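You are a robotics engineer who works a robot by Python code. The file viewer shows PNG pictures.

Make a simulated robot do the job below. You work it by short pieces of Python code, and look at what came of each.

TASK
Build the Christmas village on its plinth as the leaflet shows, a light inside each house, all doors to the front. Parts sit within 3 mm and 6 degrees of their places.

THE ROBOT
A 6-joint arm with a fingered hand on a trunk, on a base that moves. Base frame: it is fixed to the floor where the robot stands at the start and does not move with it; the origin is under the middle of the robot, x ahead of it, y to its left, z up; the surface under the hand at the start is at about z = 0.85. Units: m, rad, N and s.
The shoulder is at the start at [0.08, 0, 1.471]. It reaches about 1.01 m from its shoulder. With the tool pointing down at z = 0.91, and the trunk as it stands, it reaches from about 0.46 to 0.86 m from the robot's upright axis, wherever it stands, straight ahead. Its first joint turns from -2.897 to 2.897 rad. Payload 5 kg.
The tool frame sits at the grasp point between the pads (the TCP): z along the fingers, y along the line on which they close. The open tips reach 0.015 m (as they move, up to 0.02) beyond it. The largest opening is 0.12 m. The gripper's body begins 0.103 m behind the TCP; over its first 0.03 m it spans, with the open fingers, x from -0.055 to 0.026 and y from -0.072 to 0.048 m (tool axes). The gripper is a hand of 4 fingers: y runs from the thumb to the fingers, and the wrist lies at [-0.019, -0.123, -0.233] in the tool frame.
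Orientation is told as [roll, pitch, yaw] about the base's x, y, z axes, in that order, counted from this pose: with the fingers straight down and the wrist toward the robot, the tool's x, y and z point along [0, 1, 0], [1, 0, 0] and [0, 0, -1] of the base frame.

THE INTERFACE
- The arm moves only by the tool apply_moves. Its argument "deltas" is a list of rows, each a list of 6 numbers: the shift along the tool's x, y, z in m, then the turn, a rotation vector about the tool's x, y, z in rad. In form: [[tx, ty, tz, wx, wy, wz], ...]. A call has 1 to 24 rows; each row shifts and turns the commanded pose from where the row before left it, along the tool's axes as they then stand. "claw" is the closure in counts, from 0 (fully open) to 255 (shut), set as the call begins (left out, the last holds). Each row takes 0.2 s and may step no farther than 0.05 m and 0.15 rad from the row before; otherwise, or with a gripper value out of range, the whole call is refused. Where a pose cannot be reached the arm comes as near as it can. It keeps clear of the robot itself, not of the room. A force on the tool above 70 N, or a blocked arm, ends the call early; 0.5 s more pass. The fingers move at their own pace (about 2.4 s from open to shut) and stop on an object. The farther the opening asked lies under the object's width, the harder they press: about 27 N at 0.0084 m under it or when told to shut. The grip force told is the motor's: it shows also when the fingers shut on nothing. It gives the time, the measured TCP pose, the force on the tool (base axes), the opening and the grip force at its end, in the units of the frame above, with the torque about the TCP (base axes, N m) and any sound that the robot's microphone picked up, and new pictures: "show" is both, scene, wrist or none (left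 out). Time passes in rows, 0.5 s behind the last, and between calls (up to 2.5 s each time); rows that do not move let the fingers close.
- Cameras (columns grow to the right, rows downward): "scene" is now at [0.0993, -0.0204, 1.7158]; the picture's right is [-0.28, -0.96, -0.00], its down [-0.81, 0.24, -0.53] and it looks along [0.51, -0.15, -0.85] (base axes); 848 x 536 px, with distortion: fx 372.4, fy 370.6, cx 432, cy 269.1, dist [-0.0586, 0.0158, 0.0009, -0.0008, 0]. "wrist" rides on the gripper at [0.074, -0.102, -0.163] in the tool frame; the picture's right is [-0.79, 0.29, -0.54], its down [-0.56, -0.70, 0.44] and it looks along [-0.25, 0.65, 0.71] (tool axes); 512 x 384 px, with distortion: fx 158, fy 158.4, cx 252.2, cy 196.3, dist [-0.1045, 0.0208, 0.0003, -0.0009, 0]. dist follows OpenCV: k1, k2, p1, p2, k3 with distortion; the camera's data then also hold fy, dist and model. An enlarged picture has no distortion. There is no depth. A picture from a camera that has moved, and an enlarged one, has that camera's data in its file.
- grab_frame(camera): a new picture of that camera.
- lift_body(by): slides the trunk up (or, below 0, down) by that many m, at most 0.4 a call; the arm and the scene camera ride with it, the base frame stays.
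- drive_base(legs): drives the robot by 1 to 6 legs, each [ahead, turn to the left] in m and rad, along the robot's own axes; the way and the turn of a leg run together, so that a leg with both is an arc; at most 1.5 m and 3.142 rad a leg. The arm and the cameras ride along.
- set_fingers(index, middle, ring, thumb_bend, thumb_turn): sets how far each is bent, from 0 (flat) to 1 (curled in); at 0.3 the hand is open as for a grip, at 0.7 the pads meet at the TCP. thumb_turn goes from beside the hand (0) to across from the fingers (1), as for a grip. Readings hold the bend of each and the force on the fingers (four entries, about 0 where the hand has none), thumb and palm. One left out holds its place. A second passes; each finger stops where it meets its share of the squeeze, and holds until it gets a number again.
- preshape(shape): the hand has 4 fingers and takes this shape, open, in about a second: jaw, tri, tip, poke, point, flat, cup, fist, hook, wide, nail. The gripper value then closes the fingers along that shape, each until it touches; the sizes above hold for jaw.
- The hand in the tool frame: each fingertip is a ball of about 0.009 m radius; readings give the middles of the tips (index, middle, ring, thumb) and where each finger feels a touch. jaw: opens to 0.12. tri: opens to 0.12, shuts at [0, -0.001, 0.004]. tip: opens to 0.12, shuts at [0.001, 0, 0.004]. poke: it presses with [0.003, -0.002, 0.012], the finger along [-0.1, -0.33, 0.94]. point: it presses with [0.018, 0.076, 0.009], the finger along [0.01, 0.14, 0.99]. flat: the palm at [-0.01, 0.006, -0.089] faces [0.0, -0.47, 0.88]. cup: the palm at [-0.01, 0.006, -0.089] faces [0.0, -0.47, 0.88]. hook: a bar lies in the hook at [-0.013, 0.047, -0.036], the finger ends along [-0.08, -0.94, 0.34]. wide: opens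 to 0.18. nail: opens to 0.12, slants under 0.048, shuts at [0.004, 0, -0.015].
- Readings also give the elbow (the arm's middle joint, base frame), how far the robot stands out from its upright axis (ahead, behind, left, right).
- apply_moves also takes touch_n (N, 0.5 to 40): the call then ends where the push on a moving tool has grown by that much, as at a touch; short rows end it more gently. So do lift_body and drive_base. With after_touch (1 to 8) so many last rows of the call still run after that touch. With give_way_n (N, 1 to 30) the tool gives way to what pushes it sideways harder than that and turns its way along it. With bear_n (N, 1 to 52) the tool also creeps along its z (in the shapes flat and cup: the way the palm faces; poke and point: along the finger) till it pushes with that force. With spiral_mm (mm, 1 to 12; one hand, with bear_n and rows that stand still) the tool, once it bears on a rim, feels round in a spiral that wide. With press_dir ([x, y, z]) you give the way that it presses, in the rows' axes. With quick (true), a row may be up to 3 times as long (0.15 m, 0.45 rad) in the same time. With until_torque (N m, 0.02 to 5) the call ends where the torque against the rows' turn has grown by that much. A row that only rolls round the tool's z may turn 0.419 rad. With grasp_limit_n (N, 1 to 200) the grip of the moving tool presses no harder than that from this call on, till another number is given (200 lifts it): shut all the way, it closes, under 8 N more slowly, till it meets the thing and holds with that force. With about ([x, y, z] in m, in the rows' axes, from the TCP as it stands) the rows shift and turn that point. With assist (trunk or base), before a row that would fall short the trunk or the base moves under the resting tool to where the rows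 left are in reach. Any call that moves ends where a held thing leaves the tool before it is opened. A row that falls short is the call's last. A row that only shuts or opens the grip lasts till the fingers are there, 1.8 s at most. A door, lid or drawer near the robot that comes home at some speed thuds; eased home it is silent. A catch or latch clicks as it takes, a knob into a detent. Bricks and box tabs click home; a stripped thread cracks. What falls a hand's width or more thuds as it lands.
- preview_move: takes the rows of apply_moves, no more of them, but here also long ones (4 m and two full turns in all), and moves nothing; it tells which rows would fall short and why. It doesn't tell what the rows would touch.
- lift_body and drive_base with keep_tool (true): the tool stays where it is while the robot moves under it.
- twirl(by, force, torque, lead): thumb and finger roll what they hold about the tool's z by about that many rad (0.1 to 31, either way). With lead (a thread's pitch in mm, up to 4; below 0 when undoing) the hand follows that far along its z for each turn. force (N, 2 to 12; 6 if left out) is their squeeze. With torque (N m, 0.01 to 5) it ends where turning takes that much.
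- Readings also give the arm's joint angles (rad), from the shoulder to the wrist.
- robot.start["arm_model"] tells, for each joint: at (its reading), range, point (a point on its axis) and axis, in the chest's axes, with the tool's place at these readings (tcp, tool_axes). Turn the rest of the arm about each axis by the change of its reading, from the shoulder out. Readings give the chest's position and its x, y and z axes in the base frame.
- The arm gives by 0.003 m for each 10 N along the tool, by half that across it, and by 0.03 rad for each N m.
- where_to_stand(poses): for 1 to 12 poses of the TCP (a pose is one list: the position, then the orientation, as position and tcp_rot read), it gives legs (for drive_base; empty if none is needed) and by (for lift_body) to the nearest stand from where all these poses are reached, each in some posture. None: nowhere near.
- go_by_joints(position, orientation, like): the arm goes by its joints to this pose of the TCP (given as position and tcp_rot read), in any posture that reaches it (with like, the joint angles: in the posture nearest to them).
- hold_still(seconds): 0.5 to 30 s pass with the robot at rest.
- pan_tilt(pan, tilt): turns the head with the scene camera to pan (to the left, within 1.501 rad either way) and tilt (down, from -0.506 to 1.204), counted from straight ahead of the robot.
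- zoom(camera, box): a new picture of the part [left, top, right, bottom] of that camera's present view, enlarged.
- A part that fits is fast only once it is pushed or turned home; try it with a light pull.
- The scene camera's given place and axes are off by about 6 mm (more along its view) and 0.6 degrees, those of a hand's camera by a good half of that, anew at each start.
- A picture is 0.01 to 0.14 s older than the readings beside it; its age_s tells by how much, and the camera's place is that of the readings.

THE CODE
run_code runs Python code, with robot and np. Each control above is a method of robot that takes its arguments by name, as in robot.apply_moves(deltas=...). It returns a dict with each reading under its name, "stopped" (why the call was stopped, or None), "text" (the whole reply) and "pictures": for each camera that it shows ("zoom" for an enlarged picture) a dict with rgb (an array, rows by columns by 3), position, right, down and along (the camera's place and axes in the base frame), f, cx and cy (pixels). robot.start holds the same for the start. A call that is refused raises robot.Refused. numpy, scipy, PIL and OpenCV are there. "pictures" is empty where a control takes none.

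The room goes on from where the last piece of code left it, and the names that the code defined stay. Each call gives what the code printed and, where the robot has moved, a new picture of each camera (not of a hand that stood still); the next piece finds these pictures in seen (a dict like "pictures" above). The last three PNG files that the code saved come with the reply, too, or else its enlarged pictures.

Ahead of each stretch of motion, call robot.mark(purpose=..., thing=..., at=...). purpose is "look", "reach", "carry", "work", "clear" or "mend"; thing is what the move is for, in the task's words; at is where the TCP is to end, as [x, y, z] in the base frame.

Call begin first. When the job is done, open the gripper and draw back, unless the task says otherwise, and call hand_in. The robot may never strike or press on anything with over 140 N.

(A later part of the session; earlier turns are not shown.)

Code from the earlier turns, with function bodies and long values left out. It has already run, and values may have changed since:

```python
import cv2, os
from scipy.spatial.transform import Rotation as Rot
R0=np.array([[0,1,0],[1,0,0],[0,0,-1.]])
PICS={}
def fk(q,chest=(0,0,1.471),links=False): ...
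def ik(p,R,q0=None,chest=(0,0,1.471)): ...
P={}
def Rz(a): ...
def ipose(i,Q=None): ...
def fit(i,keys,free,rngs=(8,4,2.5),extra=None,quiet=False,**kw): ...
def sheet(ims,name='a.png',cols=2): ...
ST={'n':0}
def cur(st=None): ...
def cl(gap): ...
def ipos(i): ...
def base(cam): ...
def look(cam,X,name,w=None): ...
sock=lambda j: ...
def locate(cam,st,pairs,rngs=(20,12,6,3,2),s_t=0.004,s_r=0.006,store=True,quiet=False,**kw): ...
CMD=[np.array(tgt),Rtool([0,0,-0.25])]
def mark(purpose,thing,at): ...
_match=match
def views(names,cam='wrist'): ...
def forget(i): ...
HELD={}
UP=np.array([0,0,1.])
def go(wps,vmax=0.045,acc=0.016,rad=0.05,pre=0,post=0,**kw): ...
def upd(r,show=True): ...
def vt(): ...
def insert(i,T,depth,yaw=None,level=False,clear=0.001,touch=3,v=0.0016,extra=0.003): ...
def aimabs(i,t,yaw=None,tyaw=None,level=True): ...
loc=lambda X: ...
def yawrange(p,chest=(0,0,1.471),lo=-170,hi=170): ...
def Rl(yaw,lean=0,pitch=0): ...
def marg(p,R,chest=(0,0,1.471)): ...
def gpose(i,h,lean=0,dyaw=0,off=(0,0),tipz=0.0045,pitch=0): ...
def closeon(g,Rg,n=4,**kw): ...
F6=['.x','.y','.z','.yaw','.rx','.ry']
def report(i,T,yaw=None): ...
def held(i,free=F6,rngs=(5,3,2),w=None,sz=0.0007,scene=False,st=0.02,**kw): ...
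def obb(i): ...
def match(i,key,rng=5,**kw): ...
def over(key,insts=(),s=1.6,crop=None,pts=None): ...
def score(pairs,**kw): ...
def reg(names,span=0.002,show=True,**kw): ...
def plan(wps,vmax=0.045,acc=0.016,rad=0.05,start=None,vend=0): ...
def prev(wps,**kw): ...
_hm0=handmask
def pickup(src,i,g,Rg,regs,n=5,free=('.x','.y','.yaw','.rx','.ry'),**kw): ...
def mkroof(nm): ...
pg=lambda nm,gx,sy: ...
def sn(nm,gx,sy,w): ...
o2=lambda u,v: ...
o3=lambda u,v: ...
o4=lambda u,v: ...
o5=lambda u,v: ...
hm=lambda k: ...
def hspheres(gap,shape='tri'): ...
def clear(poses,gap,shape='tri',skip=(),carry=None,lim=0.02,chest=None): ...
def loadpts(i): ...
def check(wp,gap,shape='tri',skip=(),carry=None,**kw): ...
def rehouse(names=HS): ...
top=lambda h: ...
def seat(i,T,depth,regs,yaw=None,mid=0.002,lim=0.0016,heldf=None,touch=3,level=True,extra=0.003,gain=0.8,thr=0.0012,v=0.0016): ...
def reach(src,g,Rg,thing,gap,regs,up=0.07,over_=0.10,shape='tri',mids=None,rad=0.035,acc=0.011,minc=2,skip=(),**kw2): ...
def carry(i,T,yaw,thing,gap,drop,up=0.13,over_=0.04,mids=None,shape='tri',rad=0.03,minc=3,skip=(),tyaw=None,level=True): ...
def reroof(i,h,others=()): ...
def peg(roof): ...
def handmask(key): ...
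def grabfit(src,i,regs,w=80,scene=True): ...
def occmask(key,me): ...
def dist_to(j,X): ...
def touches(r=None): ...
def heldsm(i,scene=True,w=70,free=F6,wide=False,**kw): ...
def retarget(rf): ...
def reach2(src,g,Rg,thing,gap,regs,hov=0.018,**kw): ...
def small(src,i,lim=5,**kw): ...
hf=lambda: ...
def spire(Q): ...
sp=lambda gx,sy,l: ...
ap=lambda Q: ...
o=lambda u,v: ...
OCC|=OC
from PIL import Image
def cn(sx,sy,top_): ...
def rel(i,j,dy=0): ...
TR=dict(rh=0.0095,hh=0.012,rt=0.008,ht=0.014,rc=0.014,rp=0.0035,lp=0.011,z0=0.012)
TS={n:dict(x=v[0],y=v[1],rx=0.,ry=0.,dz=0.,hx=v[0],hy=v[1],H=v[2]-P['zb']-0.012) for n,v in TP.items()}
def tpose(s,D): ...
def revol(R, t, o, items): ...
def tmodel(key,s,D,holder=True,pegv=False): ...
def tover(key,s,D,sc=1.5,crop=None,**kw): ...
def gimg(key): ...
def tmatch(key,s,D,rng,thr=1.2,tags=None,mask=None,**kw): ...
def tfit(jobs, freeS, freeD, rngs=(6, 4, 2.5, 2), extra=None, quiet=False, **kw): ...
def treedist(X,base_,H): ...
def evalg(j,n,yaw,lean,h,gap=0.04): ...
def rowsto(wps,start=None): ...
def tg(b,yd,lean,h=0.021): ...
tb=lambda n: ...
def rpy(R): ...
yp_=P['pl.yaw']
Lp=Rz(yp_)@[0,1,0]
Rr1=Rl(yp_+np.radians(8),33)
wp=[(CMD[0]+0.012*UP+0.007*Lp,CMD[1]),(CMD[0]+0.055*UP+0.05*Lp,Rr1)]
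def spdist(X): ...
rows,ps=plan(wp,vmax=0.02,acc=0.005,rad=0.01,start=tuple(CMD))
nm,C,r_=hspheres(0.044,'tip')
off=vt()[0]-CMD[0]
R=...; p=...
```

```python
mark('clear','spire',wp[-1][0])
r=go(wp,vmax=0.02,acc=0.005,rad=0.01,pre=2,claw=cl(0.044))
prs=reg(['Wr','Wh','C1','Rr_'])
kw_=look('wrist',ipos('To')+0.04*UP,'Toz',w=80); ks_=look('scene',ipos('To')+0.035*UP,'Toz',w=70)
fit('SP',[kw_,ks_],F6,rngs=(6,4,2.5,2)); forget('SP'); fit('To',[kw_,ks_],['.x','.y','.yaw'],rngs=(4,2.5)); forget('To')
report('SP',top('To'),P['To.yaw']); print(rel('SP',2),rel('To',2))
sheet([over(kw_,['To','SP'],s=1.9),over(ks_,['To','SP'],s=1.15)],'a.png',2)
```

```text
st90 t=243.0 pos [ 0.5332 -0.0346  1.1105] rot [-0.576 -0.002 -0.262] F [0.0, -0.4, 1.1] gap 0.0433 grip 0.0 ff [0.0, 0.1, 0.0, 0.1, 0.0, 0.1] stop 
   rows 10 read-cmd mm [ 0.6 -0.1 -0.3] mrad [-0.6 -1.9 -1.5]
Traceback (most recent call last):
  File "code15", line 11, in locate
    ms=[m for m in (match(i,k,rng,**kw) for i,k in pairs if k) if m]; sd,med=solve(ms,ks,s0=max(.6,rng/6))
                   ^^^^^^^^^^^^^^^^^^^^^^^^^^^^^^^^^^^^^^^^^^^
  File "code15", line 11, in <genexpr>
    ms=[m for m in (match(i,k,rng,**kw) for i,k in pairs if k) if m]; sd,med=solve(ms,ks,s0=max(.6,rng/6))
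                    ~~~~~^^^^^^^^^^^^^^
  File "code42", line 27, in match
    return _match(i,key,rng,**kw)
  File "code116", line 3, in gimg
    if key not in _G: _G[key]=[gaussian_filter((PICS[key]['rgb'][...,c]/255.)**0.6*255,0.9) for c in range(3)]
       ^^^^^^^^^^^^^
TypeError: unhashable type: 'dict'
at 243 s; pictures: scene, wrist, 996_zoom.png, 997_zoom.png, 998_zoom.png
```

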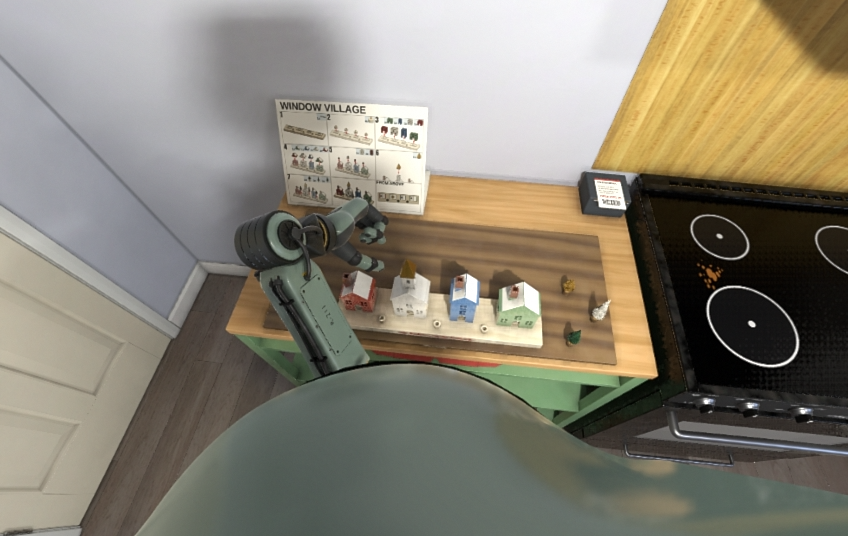

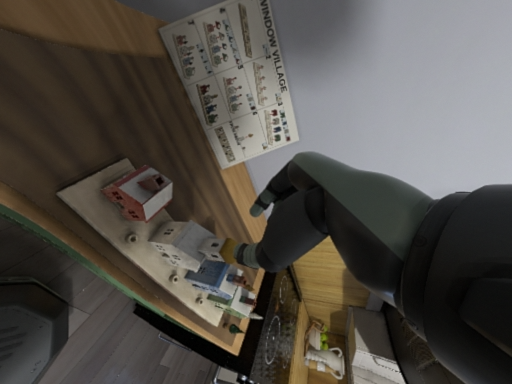

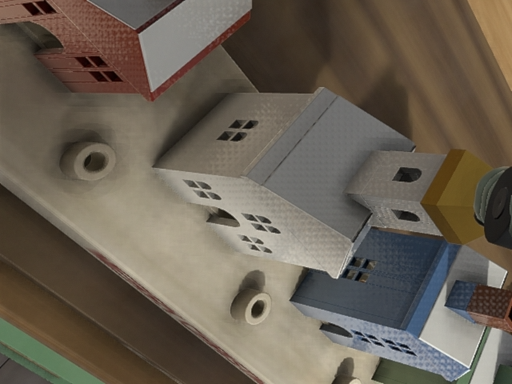

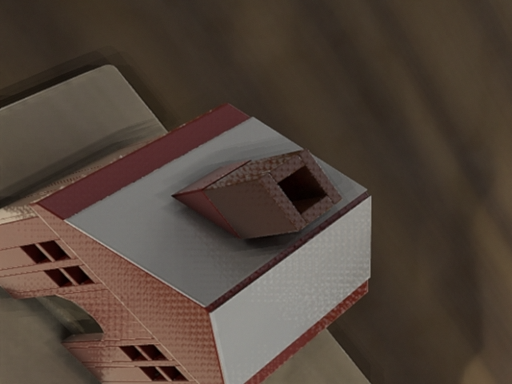

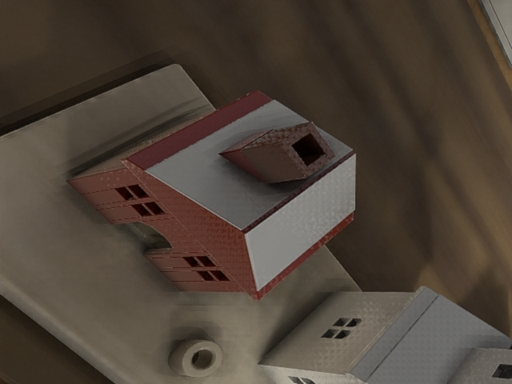

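```python
p=PICS['w89_Toz']; print({k:(type(v).__name__,getattr(v,'shape',None),getattr(v,'dtype',None)) for k,v in p.items()})
import dis,io
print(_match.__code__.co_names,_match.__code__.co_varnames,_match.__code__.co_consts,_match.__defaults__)
s=io.StringIO(); dis.dis(_match,file=s); t=s.getvalue(); i=t.find('gimg'); print(t[i-200:i+2600])
```

```text
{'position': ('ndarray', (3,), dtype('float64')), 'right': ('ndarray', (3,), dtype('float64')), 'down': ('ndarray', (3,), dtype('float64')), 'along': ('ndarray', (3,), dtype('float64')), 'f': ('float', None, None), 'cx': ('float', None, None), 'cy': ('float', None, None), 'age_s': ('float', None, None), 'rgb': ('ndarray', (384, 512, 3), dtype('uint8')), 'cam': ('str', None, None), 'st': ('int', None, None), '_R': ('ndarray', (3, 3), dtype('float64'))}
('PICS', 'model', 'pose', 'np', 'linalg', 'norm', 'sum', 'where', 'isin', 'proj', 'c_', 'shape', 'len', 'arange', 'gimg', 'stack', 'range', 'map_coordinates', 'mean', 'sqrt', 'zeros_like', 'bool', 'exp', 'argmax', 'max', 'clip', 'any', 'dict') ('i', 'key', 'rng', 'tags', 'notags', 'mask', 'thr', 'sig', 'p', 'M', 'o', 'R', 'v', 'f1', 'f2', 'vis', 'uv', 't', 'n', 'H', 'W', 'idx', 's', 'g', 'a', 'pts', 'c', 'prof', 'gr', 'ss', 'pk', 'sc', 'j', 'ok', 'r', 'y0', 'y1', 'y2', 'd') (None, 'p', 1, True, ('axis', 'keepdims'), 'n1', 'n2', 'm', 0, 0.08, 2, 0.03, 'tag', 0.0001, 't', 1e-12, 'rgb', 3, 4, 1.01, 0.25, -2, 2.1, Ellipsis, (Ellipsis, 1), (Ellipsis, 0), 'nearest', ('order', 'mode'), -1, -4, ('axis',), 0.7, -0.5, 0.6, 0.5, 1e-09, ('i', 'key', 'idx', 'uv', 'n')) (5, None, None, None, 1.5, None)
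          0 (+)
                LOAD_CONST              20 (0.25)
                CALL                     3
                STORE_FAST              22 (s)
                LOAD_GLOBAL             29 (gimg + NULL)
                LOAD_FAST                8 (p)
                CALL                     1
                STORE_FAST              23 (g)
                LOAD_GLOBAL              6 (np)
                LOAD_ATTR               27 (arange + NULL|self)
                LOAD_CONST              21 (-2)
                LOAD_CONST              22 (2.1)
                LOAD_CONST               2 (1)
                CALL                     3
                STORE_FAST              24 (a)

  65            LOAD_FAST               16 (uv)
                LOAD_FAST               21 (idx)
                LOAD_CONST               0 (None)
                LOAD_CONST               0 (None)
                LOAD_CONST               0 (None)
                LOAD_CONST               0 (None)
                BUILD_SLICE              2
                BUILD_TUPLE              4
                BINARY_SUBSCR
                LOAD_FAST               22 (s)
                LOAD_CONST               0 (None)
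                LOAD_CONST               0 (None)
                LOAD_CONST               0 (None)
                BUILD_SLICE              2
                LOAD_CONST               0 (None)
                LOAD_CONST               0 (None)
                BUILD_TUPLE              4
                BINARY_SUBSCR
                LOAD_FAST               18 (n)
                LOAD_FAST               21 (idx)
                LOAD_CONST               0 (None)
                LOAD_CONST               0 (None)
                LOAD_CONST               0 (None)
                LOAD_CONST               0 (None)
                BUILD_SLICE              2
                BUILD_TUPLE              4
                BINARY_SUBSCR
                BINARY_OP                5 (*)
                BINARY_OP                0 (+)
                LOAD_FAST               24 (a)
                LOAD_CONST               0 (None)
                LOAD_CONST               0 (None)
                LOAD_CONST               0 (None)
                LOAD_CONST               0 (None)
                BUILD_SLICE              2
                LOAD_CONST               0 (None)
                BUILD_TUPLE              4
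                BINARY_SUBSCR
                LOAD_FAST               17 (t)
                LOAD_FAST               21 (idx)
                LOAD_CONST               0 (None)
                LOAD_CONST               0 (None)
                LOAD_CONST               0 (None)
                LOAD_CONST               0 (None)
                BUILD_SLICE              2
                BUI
at 243 s; pictures: none, as the robot has not moved
```

```python
import gc,types
L=[l.strip() for l in t[i:].split('\n')]; j=[n for n,l in enumerate(L) if 'STORE_FAST' in l and '(pts)' in l][0]
print(' ; '.join(' '.join(l.split()) for l in L[j:j+150] if 'LOAD_CONST 0' not in ' '.join(l.split()))[:3500])
print(set(k for p in PICS.values() for k in p))
cands=[(k,len(v)) for k,v in globals().items() if isinstance(v,dict) and len(v) and isinstance(next(iter(v.values())),(np.ndarray,list,tuple))]; print(cands)
print([o for o in gc.get_objects() if isinstance(o,types.FunctionType) and o.__name__=='gimg'])
```

```text
STORE_FAST 25 (pts) ;  ; 66 LOAD_GLOBAL 6 (np) ; LOAD_ATTR 31 (stack + NULL|self) ; LOAD_GLOBAL 33 (range + NULL) ; LOAD_CONST 17 (3) ; CALL 1 ; GET_ITER ; LOAD_FAST_AND_CLEAR 26 (c) ; SWAP 2 ; L5: BUILD_LIST 0 ; SWAP 2 ; GET_ITER ; L6: FOR_ITER 43 (to L7) ; STORE_FAST 26 (c) ; LOAD_GLOBAL 35 (map_coordinates + NULL) ; LOAD_FAST 23 (g) ; LOAD_CONST 23 (Ellipsis) ; LOAD_FAST 26 (c) ; BUILD_TUPLE 2 ; BINARY_SUBSCR ; LOAD_FAST 25 (pts) ; LOAD_CONST 24 ((Ellipsis, 1)) ; BINARY_SUBSCR ; LOAD_FAST 25 (pts) ; LOAD_CONST 25 ((Ellipsis, 0)) ; BINARY_SUBSCR ; BUILD_LIST 2 ; LOAD_CONST 2 (1) ; LOAD_CONST 26 ('nearest') ; LOAD_CONST 27 (('order', 'mode')) ; CALL_KW 4 ; LOAD_ATTR 37 (mean + NULL|self) ; LOAD_CONST 10 (2) ; CALL 1 ; LIST_APPEND 2 ; JUMP_BACKWARD 45 (to L6) ; L7: END_FOR ; POP_TOP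 ; L8: SWAP 2 ; STORE_FAST 26 (c) ; LOAD_CONST 28 (-1) ; CALL 2 ; STORE_FAST 27 (prof) ;  ; 67 LOAD_GLOBAL 6 (np) ; LOAD_ATTR 8 (linalg) ; LOAD_ATTR 11 (norm + NULL|self) ; LOAD_FAST 27 (prof) ; BUILD_SLICE 2 ; LOAD_CONST 18 (4) ; BUILD_SLICE 2 ; BUILD_TUPLE 2 ; BINARY_SUBSCR ; LOAD_FAST 27 (prof) ; BUILD_SLICE 2 ; LOAD_CONST 29 (-4) ; BUILD_SLICE 2 ; BUILD_TUPLE 2 ; BINARY_SUBSCR ; BINARY_OP 10 (-) ; LOAD_CONST 28 (-1) ; LOAD_CONST 30 (('axis',)) ; CALL_KW 2 ; LOAD_GLOBAL 6 (np) ; LOAD_ATTR 39 (sqrt + NULL|self) ; LOAD_CONST 17 (3) ; CALL 1 ; BINARY_OP 11 (/) ; STORE_FAST 28 (gr) ; LOAD_FAST 22 (s) ; LOAD_CONST 10 (2) ; LOAD_CONST 21 (-2) ; BINARY_SLICE ; STORE_FAST 29 (ss) ;  ; 68 LOAD_GLOBAL 6 (np) ; LOAD_ATTR 41 (zeros_like + NULL|self) ; LOAD_FAST 28 (gr) ; LOAD_GLOBAL 42 (bool) ; CALL 2 ; STORE_FAST 30 (pk) ; LOAD_FAST 28 (gr) ; BUILD_SLICE 2 ; LOAD_CONST 2 (1) ; LOAD_CONST 28 (-1) ; BUILD_SLICE 2 ; BUILD_TUPLE 2 ; BINARY_SUBSCR ; LOAD_FAST 28 (gr) ; BUILD_SLICE 2 ; LOAD_CONST 10 (2) ; BUILD_SLICE 2 ; BUILD_TUPLE 2 ; BINARY_SUBSCR ; COMPARE_OP 172 (>=) ; LOAD_FAST 28 (gr) ; BUILD_SLICE 2 ; LOAD_CONST 2 (1) ; LOAD_CONST 28 (-1) ; BUILD_SLICE 2 ; BUILD_TUPLE 2 ; BINARY_SUBSCR ; LOAD_FAST 28 (gr) ; BUILD_SLICE 2 ; LOAD_CONST 21 (-2) ; BUILD_SLICE 2 ; BUILD_TUPLE 2 ; BINARY_SUBSCR ; COMPARE_OP 132 (>) ; BINARY_OP 1 (&) ; LOAD_FAST 30 (pk) ; BUILD_SLICE 2 ; LOAD_CONST 2 (1) ; LOAD_CONST 28 (-1) ; BUILD_SLICE 2 ; BUILD_TUPLE 2 ; STORE_SUBSCR ;  ; 69 LOAD_GLOBAL 6 (np) ; LOAD_ATTR 15 (where + NULL|self) ; LOAD_FAST 30 (pk) ; LOAD_FAST 28 (gr) ; LOAD_FAST 6 (thr) ; COMPARE_OP 132 (>) ; BINARY_OP 1 (&) ; LOAD_FAST 28 (gr) ; LOAD_CONST 31 (0.7) ; BINARY_OP 8 (**) ; LOAD_GLOBAL 6 (np) ; LOAD_ATTR 45 (exp + NULL|self) ; LOAD_CONST 32 (-0.5)
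{'along', '_g', 'cx', 'down', 'cam', 'rgb', 'dist', 'cy', 'age_s', 'st', 'f', '_R', 'right', 'position', 'fy', 'model'}
[('p', 12), ('CAL', 2), ('S0', 15), ('W0', 15), ('pts', 17), ('AM', 7), ('PRI', 590), ('pw', 15), ('RV', 4), ('EXTRA', 3), ('TP', 3), ('V', 3), ('_G', 8)]
[<function gimg at 0x7f137fb68e00>]
at 243 s; pictures: none, as the robot has not moved
```

```python
ex=[p for p in PICS.values() if '_g' in p][-1]; g0=ex['_g']; print(g0.dtype,g0.min(),g0.max())
best=[]
for ga in (1,0.7,0.6,0.5):
    for sg in (0.5,0.6,0.7,0.8,0.9,1.0,1.2):
        g1=cv2.GaussianBlur(np.float32((ex['rgb']/255.)**ga*255),(0,0),sg); best.append((float(abs(g1-g0).mean()),ga,sg))
best.sort(); print(best[:3])
_,GA,SG=best[0]
_tg=gimg
def gimg(p):
    if isinstance(p,str): return _tg(p)
    if '_g' not in p: p['_g']=cv2.GaussianBlur(np.float32((p['rgb']/255.)**GA*255),(0,0),SG)
    return p['_g']
prs=reg(['Wr','Wh','C1','Rr_'])
kw_=look('wrist',ipos('To')+0.03*UP,'Toz',w=70); ks_=look('scene',ipos('To')+0.035*UP,'Toz',w=70)
fit('SP',[kw_,ks_],F6,rngs=(6,4,2.5,2)); forget('SP'); fit('To',[kw_,ks_],['.x','.y','.yaw'],rngs=(4,2.5)); forget('To')
report('SP',top('To'),P['To.yaw']); print(rel('SP',2),rel('To',2))
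sheet([over(kw_,['To','SP'],s=1.9),over(ks_,['To','SP'],s=1.15)],'a.png',2)
```

```text
float32 1.1937646 252.6053
[(0.002064464846625924, 0.5, 0.7), (0.13421745598316193, 0.5, 0.8), (0.15512210130691528, 0.5, 0.6)]
scores [194, 194, 194, 194, 193, 193, 188, 127, 120] locate wrist 90 n 357 med 0.44 [-0.2556 -0.6159 -1.3335 -2.8824  2.6482 -1.3339] sd [0.34 0.32 0.28 0.98 1.31 1.05]
SP n 157 med 0.25 .x=0.5102(0.1) .y=-0.0845(0.0) .z=1.0456(0.1) .yaw=-0.3975(2.5) .rx=-0.0105(2.0) .ry=-0.0026(2.9)
To n 64 med 0.79 .x=0.5100(0.1) .y=-0.0856(0.1) .yaw=-0.4018(6.5)
SP err(back,left,up) mm [-0.26  1.    0.99] yaw deg 0.25 tilt deg [-0.5  -0.37]
(array([  0.16,  -0.15, 155.04]), np.float64(0.15)) (array([  0.42,  -1.16, 116.25]), np.float64(-0.1))
at 243 s; pictures: a.png
```

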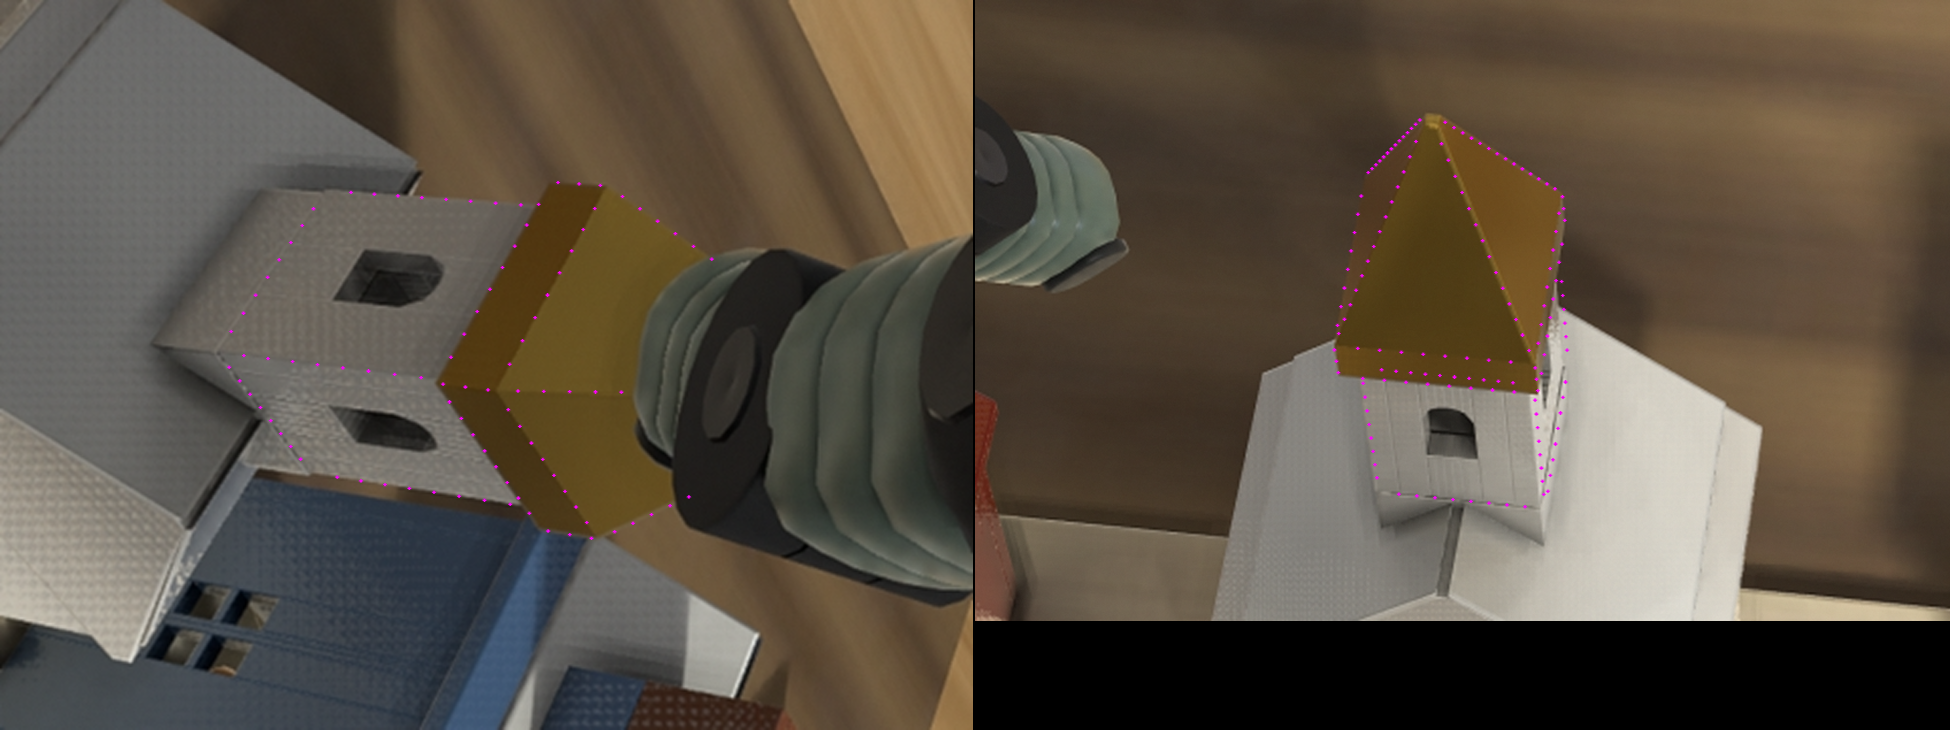

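```python
keep={k:P['To'+k] for k in F6}; kh=P['Tw.h']
obs=[('w87_SPz',3,lambda Q:(Q['Tw.dx']/2,Q['Tw.dy']/2,Q['Tw.h']),(367,273)),('w87_SPz',3,lambda Q:(-Q['Tw.dx']/2,Q['Tw.dy']/2,Q['Tw.h']),(190,697))]
OCC.discard('SP')
for ks in (['s85_To','w87_To'],['s85_To','w87_SPz']):
    ks=[k for k in ks if k in PICS]
    fit('To',ks,['.x','.y','.z','.yaw'],rngs=(4,2.5,2)); forget('To'); print(ks,top('To'))
OCC.add('SP')
for k in F6: P['To'+k]=keep[k]
P['To.y']+=0.0008;P['To.x']+=0.0003
fit('To',[kw_,ks_],['.x','.y','.z','.yaw'],rngs=(2.5,2)); forget('To'); print(top('To'),ipos('SP'),rel('To',2))
Image.fromarray(over(kw_,[],s=3)).save('a.png')
```

```text
To n 190 med 0.25 .x=0.5103(0.0) .y=-0.0854(0.0) .z=1.0069(0.1) .yaw=-0.4055(2.7)
['s85_To', 'w87_To'] [ 0.5103 -0.0854  1.0447]
To n 167 med 0.27 .x=0.5103(0.0) .y=-0.0854(0.0) .z=1.0069(0.1) .yaw=-0.4059(2.7)
['s85_To', 'w87_SPz'] [ 0.5103 -0.0854  1.0448]
To n 72 med 0.24 .x=0.5100(0.1) .y=-0.0846(0.1) .z=1.0077(0.1) .yaw=-0.3936(3.4)
[ 0.51   -0.0846  1.0455] [ 0.5102 -0.0845  1.0456] (array([  0.03,  -0.33, 117.11]), np.float64(0.37))
at 243 s; pictures: a.png
```

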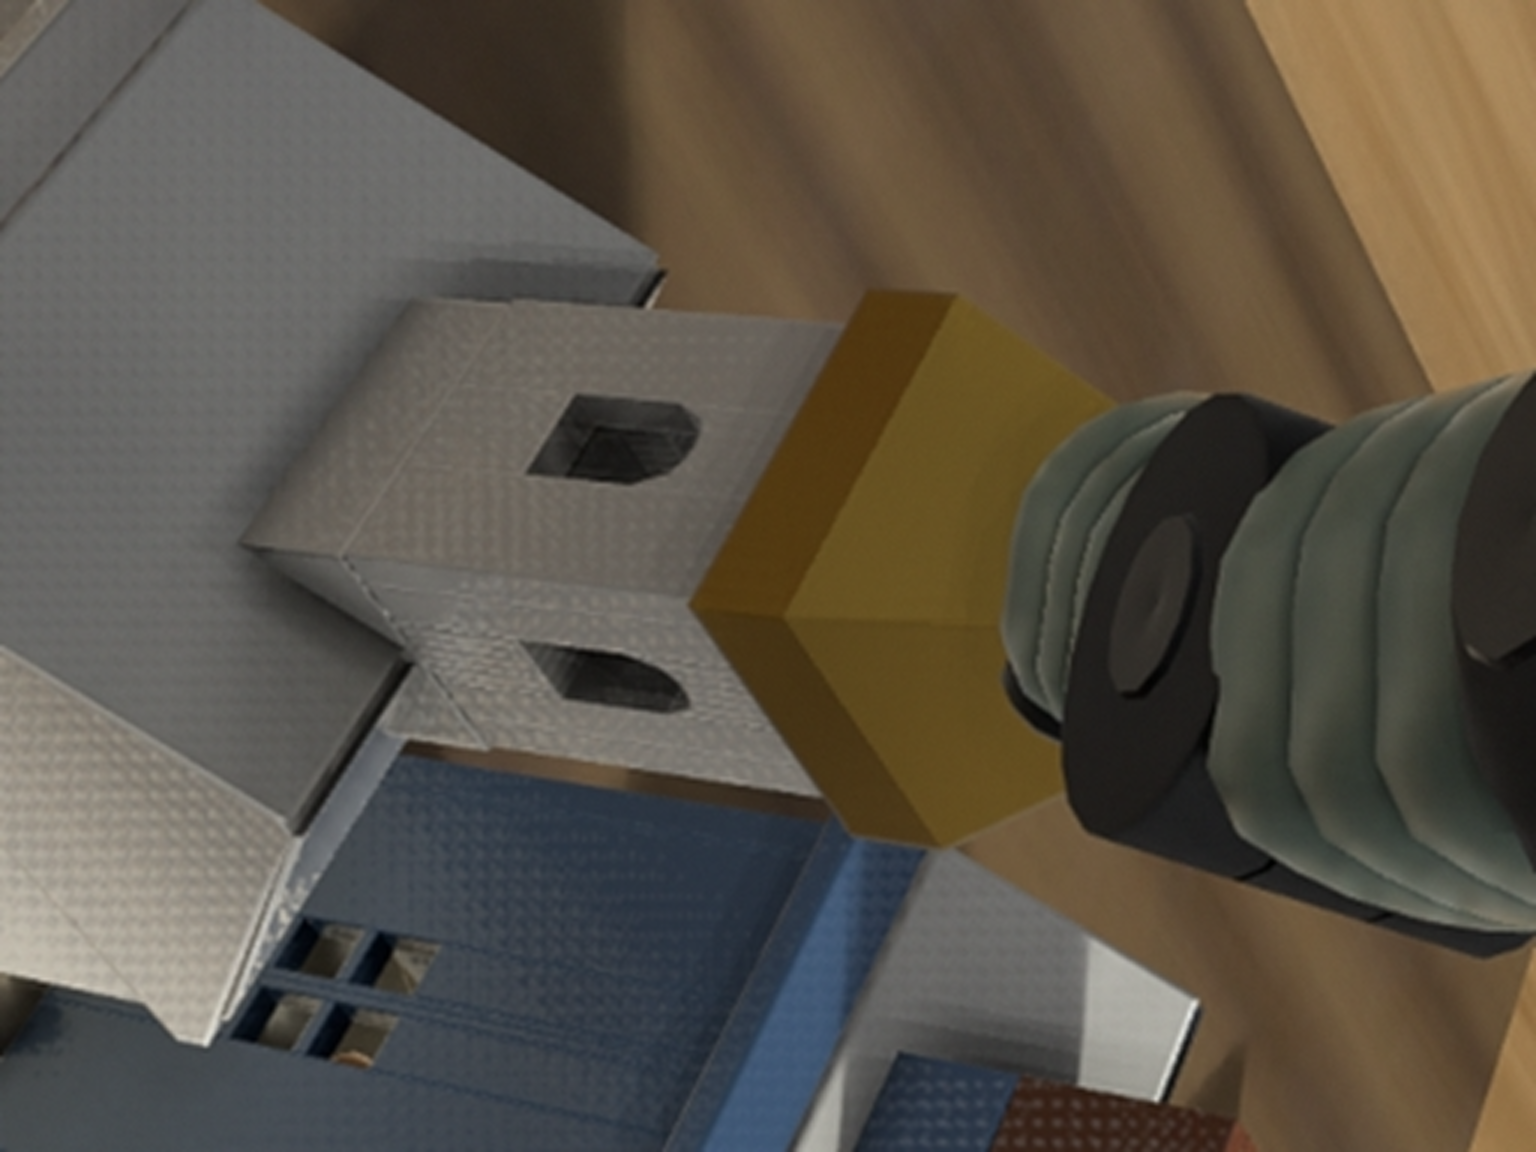

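```python
P['To.z']=1.0069; P['SP.z']=1.0448
for n in TS:
    for yd in (60,90): print(n,yd,marg(*tg(tb(n),yd,50),chest=(-0.15,0,1.471)))
g0,_=tg(tb('tgreen'),70,50)
mark('reach','green tree',g0)
before=cur(); off=CMD[0]-before[0]; Roff=before[1].T@CMD[1]
r=upd(robot.drive_base(legs=[[-0.15,0.0]])); print(r['robot x, y, heading'],r['chest position'],r['chest axes'])
CMD[:]=[cur()[0]+off,cur()[1]@Roff]
print(base('scene')['position'])
ks=views(['Rd','Rr_','Wh','Wr','Bl','Br','G','Gr','so1','so2','so3'],'scene')
sheet([over(k,[i],s=0.75) for i,k in ks[1:10:2]+ks[-1:]],'a.png',3)
```

```text
tgold 60 e0.0 el1.21 w-0.91 r0.86
tgold 90 e0.0 el0.67 w-1.32 r1.06
twhite 60 e0.0 el1.29 w-1.07 r0.93
twhite 90 e0.0 el0.76 w-1.48 r1.04
tgreen 60 e0.0 el1.62 w-1.11 r0.89
tgreen 90 e0.0 el1.28 w-1.59 r1.03
st91 t=244.9 pos [ 0.3813 -0.0321  1.1106] rot [-0.574  0.    -0.26 ] F [0.5, 0.6, -0.1] gap 0.0433 grip 0.0 ff [0.0, 0.1, 0.1, 0.0, 0.1, 0.0] stop 
[-0.1517, 0.003, 0.003] [-0.1514, -0.0004, 1.47] [[1.0, 0.0031, 0.0015], [-0.0031, 1.0, 0.0], [-0.0015, 0.0, 1.0]]
[-0.0527 -0.0202  1.716 ]
at 245 s; pictures: scene, wrist, a.png
```

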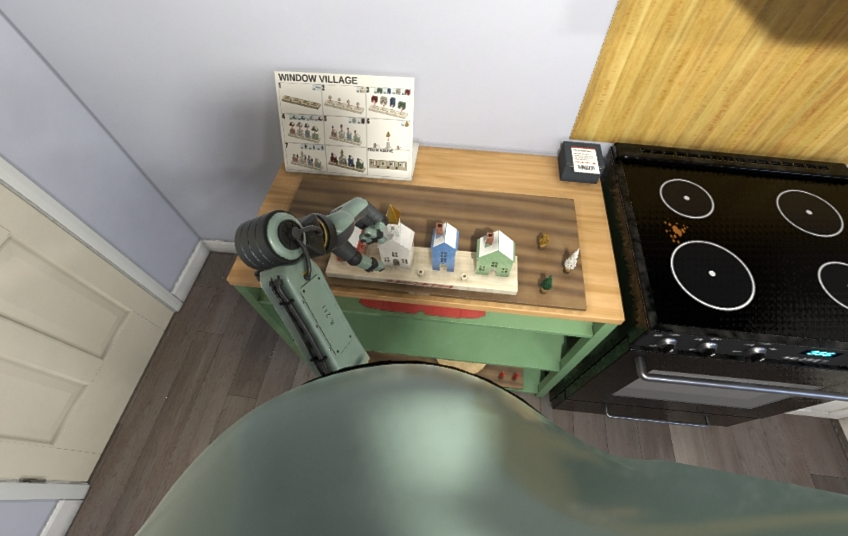

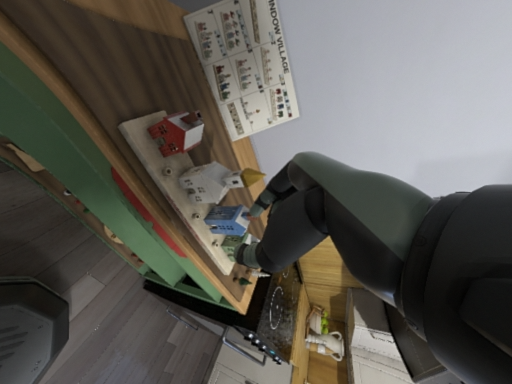

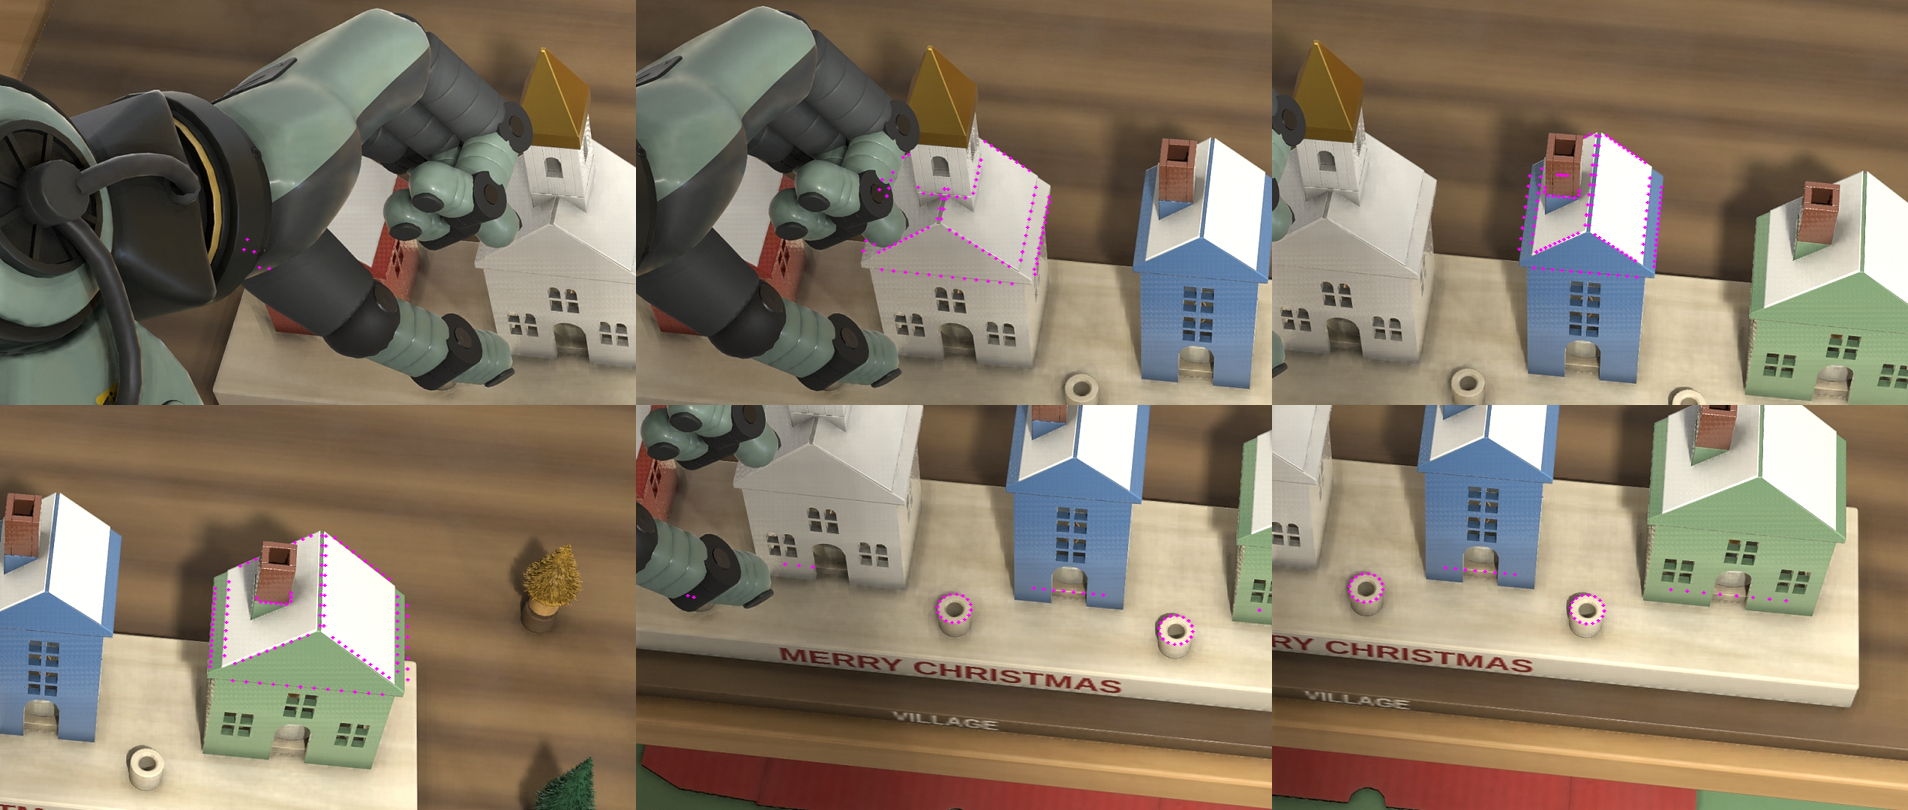

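```python
def sreg(names=('Bl','Br','G','Gr','SP','C3','C2'),**kw):
    ks=views(list(names),'scene'); return locate('scene',ST['n'],ks,rngs=(5,3,2),s_t=0.002,s_r=0.002,store=False,**kw)
sreg()
prs=reg(['Wr','Wh','Rd','Rr_','Bl'])
old={n:(TS[n]['x'],TS[n]['y']) for n in TS}
import copy
for n in TS:
    k=look('scene',tb(n)+0.015*UP,n,w=55); s=copy.deepcopy(TS[n]); tfit([(s,k)],['x','y','hx','hy'],[],rngs=(5,3,2)); print(n,np.round((np.array([s['x'],s['y']])-old[n])*1000,2))
HG=0.025; LEAN=52
g,Rg=tg(tb('tgreen'),75,LEAN,HG)
mid=(np.array([0.33,-0.22,1.03]),Rl(yp_+np.radians(45),45))
wp=[mid,(g+0.05*UP-0.05*Rg[:,2],Rg),(g-0.022*Rg[:,2],Rg)]
check(wp,0.042,'tip',skip=(),vmax=0.046,acc=0.011,rad=0.04)
```

```text
locate scene 91 n 539 med 0.61 [-1.5991  0.3376  1.2065  0.3097  1.8525 -2.2426] sd [0.99 0.95 0.42 1.08 1.11 0.5 ]
scores [210, 210, 210, 210, 210, 209, 209, 209, 208] locate wrist 91 n 368 med 0.40 [ 0.9571 -0.6559  0.0427 -1.4718 -1.9467  0.1278] sd [0.58 0.56 0.27 1.32 1.56 1.04]
n 64 med 0.40 x=0.4459(0.1) y=-0.4760(0.1) hx=0.4458(0.0) hy=-0.4760(0.0)
tgold [ 0.41 -0.28]
n 64 med 0.24 x=0.3564(0.0) y=-0.5088(0.0) hx=0.3563(0.0) hy=-0.5088(0.0)
twhite [ 0.59 -0.26]
n 59 med 0.25 x=0.3170(0.0) y=-0.4217(0.0) hx=0.3170(0.0) hy=-0.4218(0.0)
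tgreen [ 0.39 -0.35]
15 every row is in reach
clearance {'tgreen': (8, 'thumb', 15)}
at 245 s; pictures: scene, wrist, 1034_zoom.png, 1035_zoom.png, 1036_zoom.png
```

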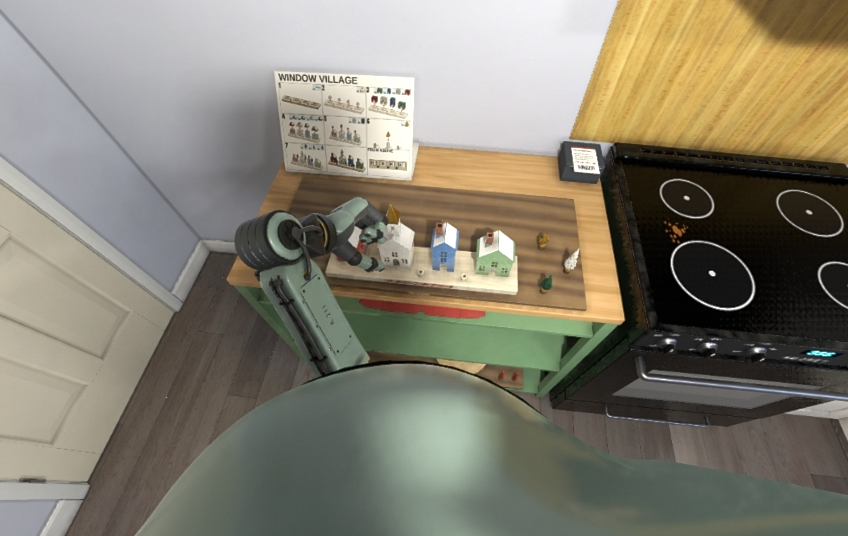

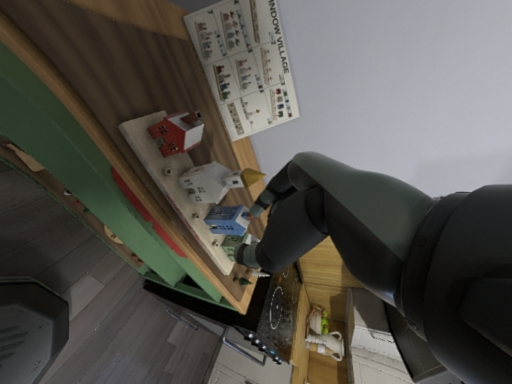

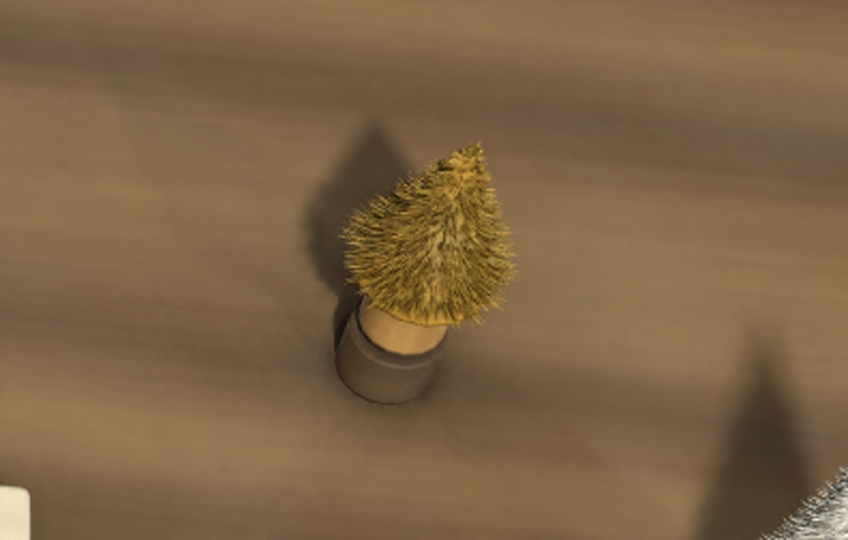

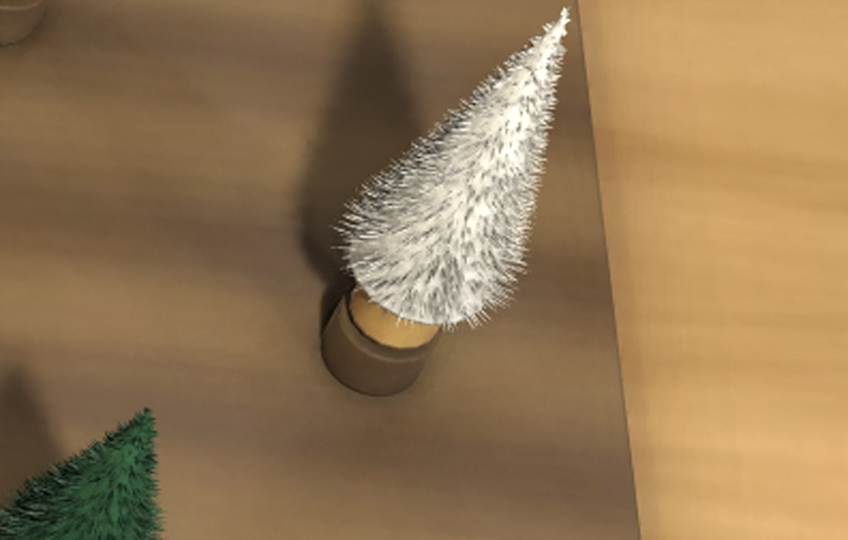

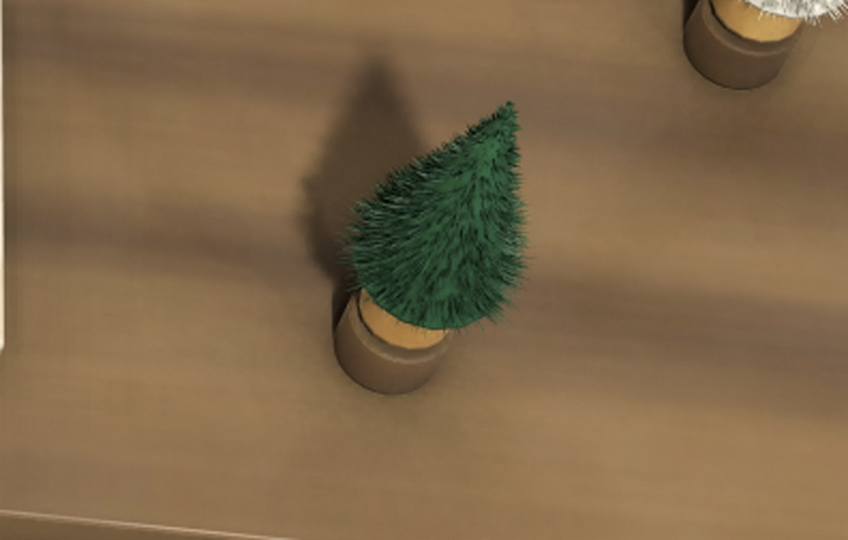

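```python
kl=look('scene',np.array([0.86,-0.02,0.93]),'leaf',w=140)
mark('reach','green tree',g)
r=go(wp,vmax=0.046,acc=0.011,rad=0.04)
def hmask(key,uv,X):
    return handmask(key)(uv,X) if PICS[key]['cam']=='wrist' else _hm0(key)(uv,X)
prs=reg(['G','Gr','so3','Bl'])
n='tgreen'; kw_=look('wrist',tb(n)+0.012*UP,n,w=85)
sheet([tover(kw_,TS[n],TR,sc=1.9),over(prs[0][1],['G','Gr'],s=1.9)],'a.png',2)
```

```text
st92 t=248.4 pos [ 0.3024 -0.4117  0.9192] rot [-0.913 -0.004  0.908] F [0.7, -0.2, -1.4] gap 0.0432 grip 0.1 ff [0.0, 0.0, 0.0, 0.0, 0.1, 0.1] stop 
   rows 15 read-cmd mm [ 1.9 -2.9  0.4] mrad [-0.2 -6.7 -0.9]
scores [64, 63, 63, 63, 63, 63, 63, 63, 62] locate wrist 92 n 100 med 0.31 [ 0.5319  0.8195 -0.3237 -0.4197  0.4162 -1.1375] sd [0.63 0.59 0.74 1.98 2.09 1.21]
at 248 s; pictures: scene, wrist, a.png
```

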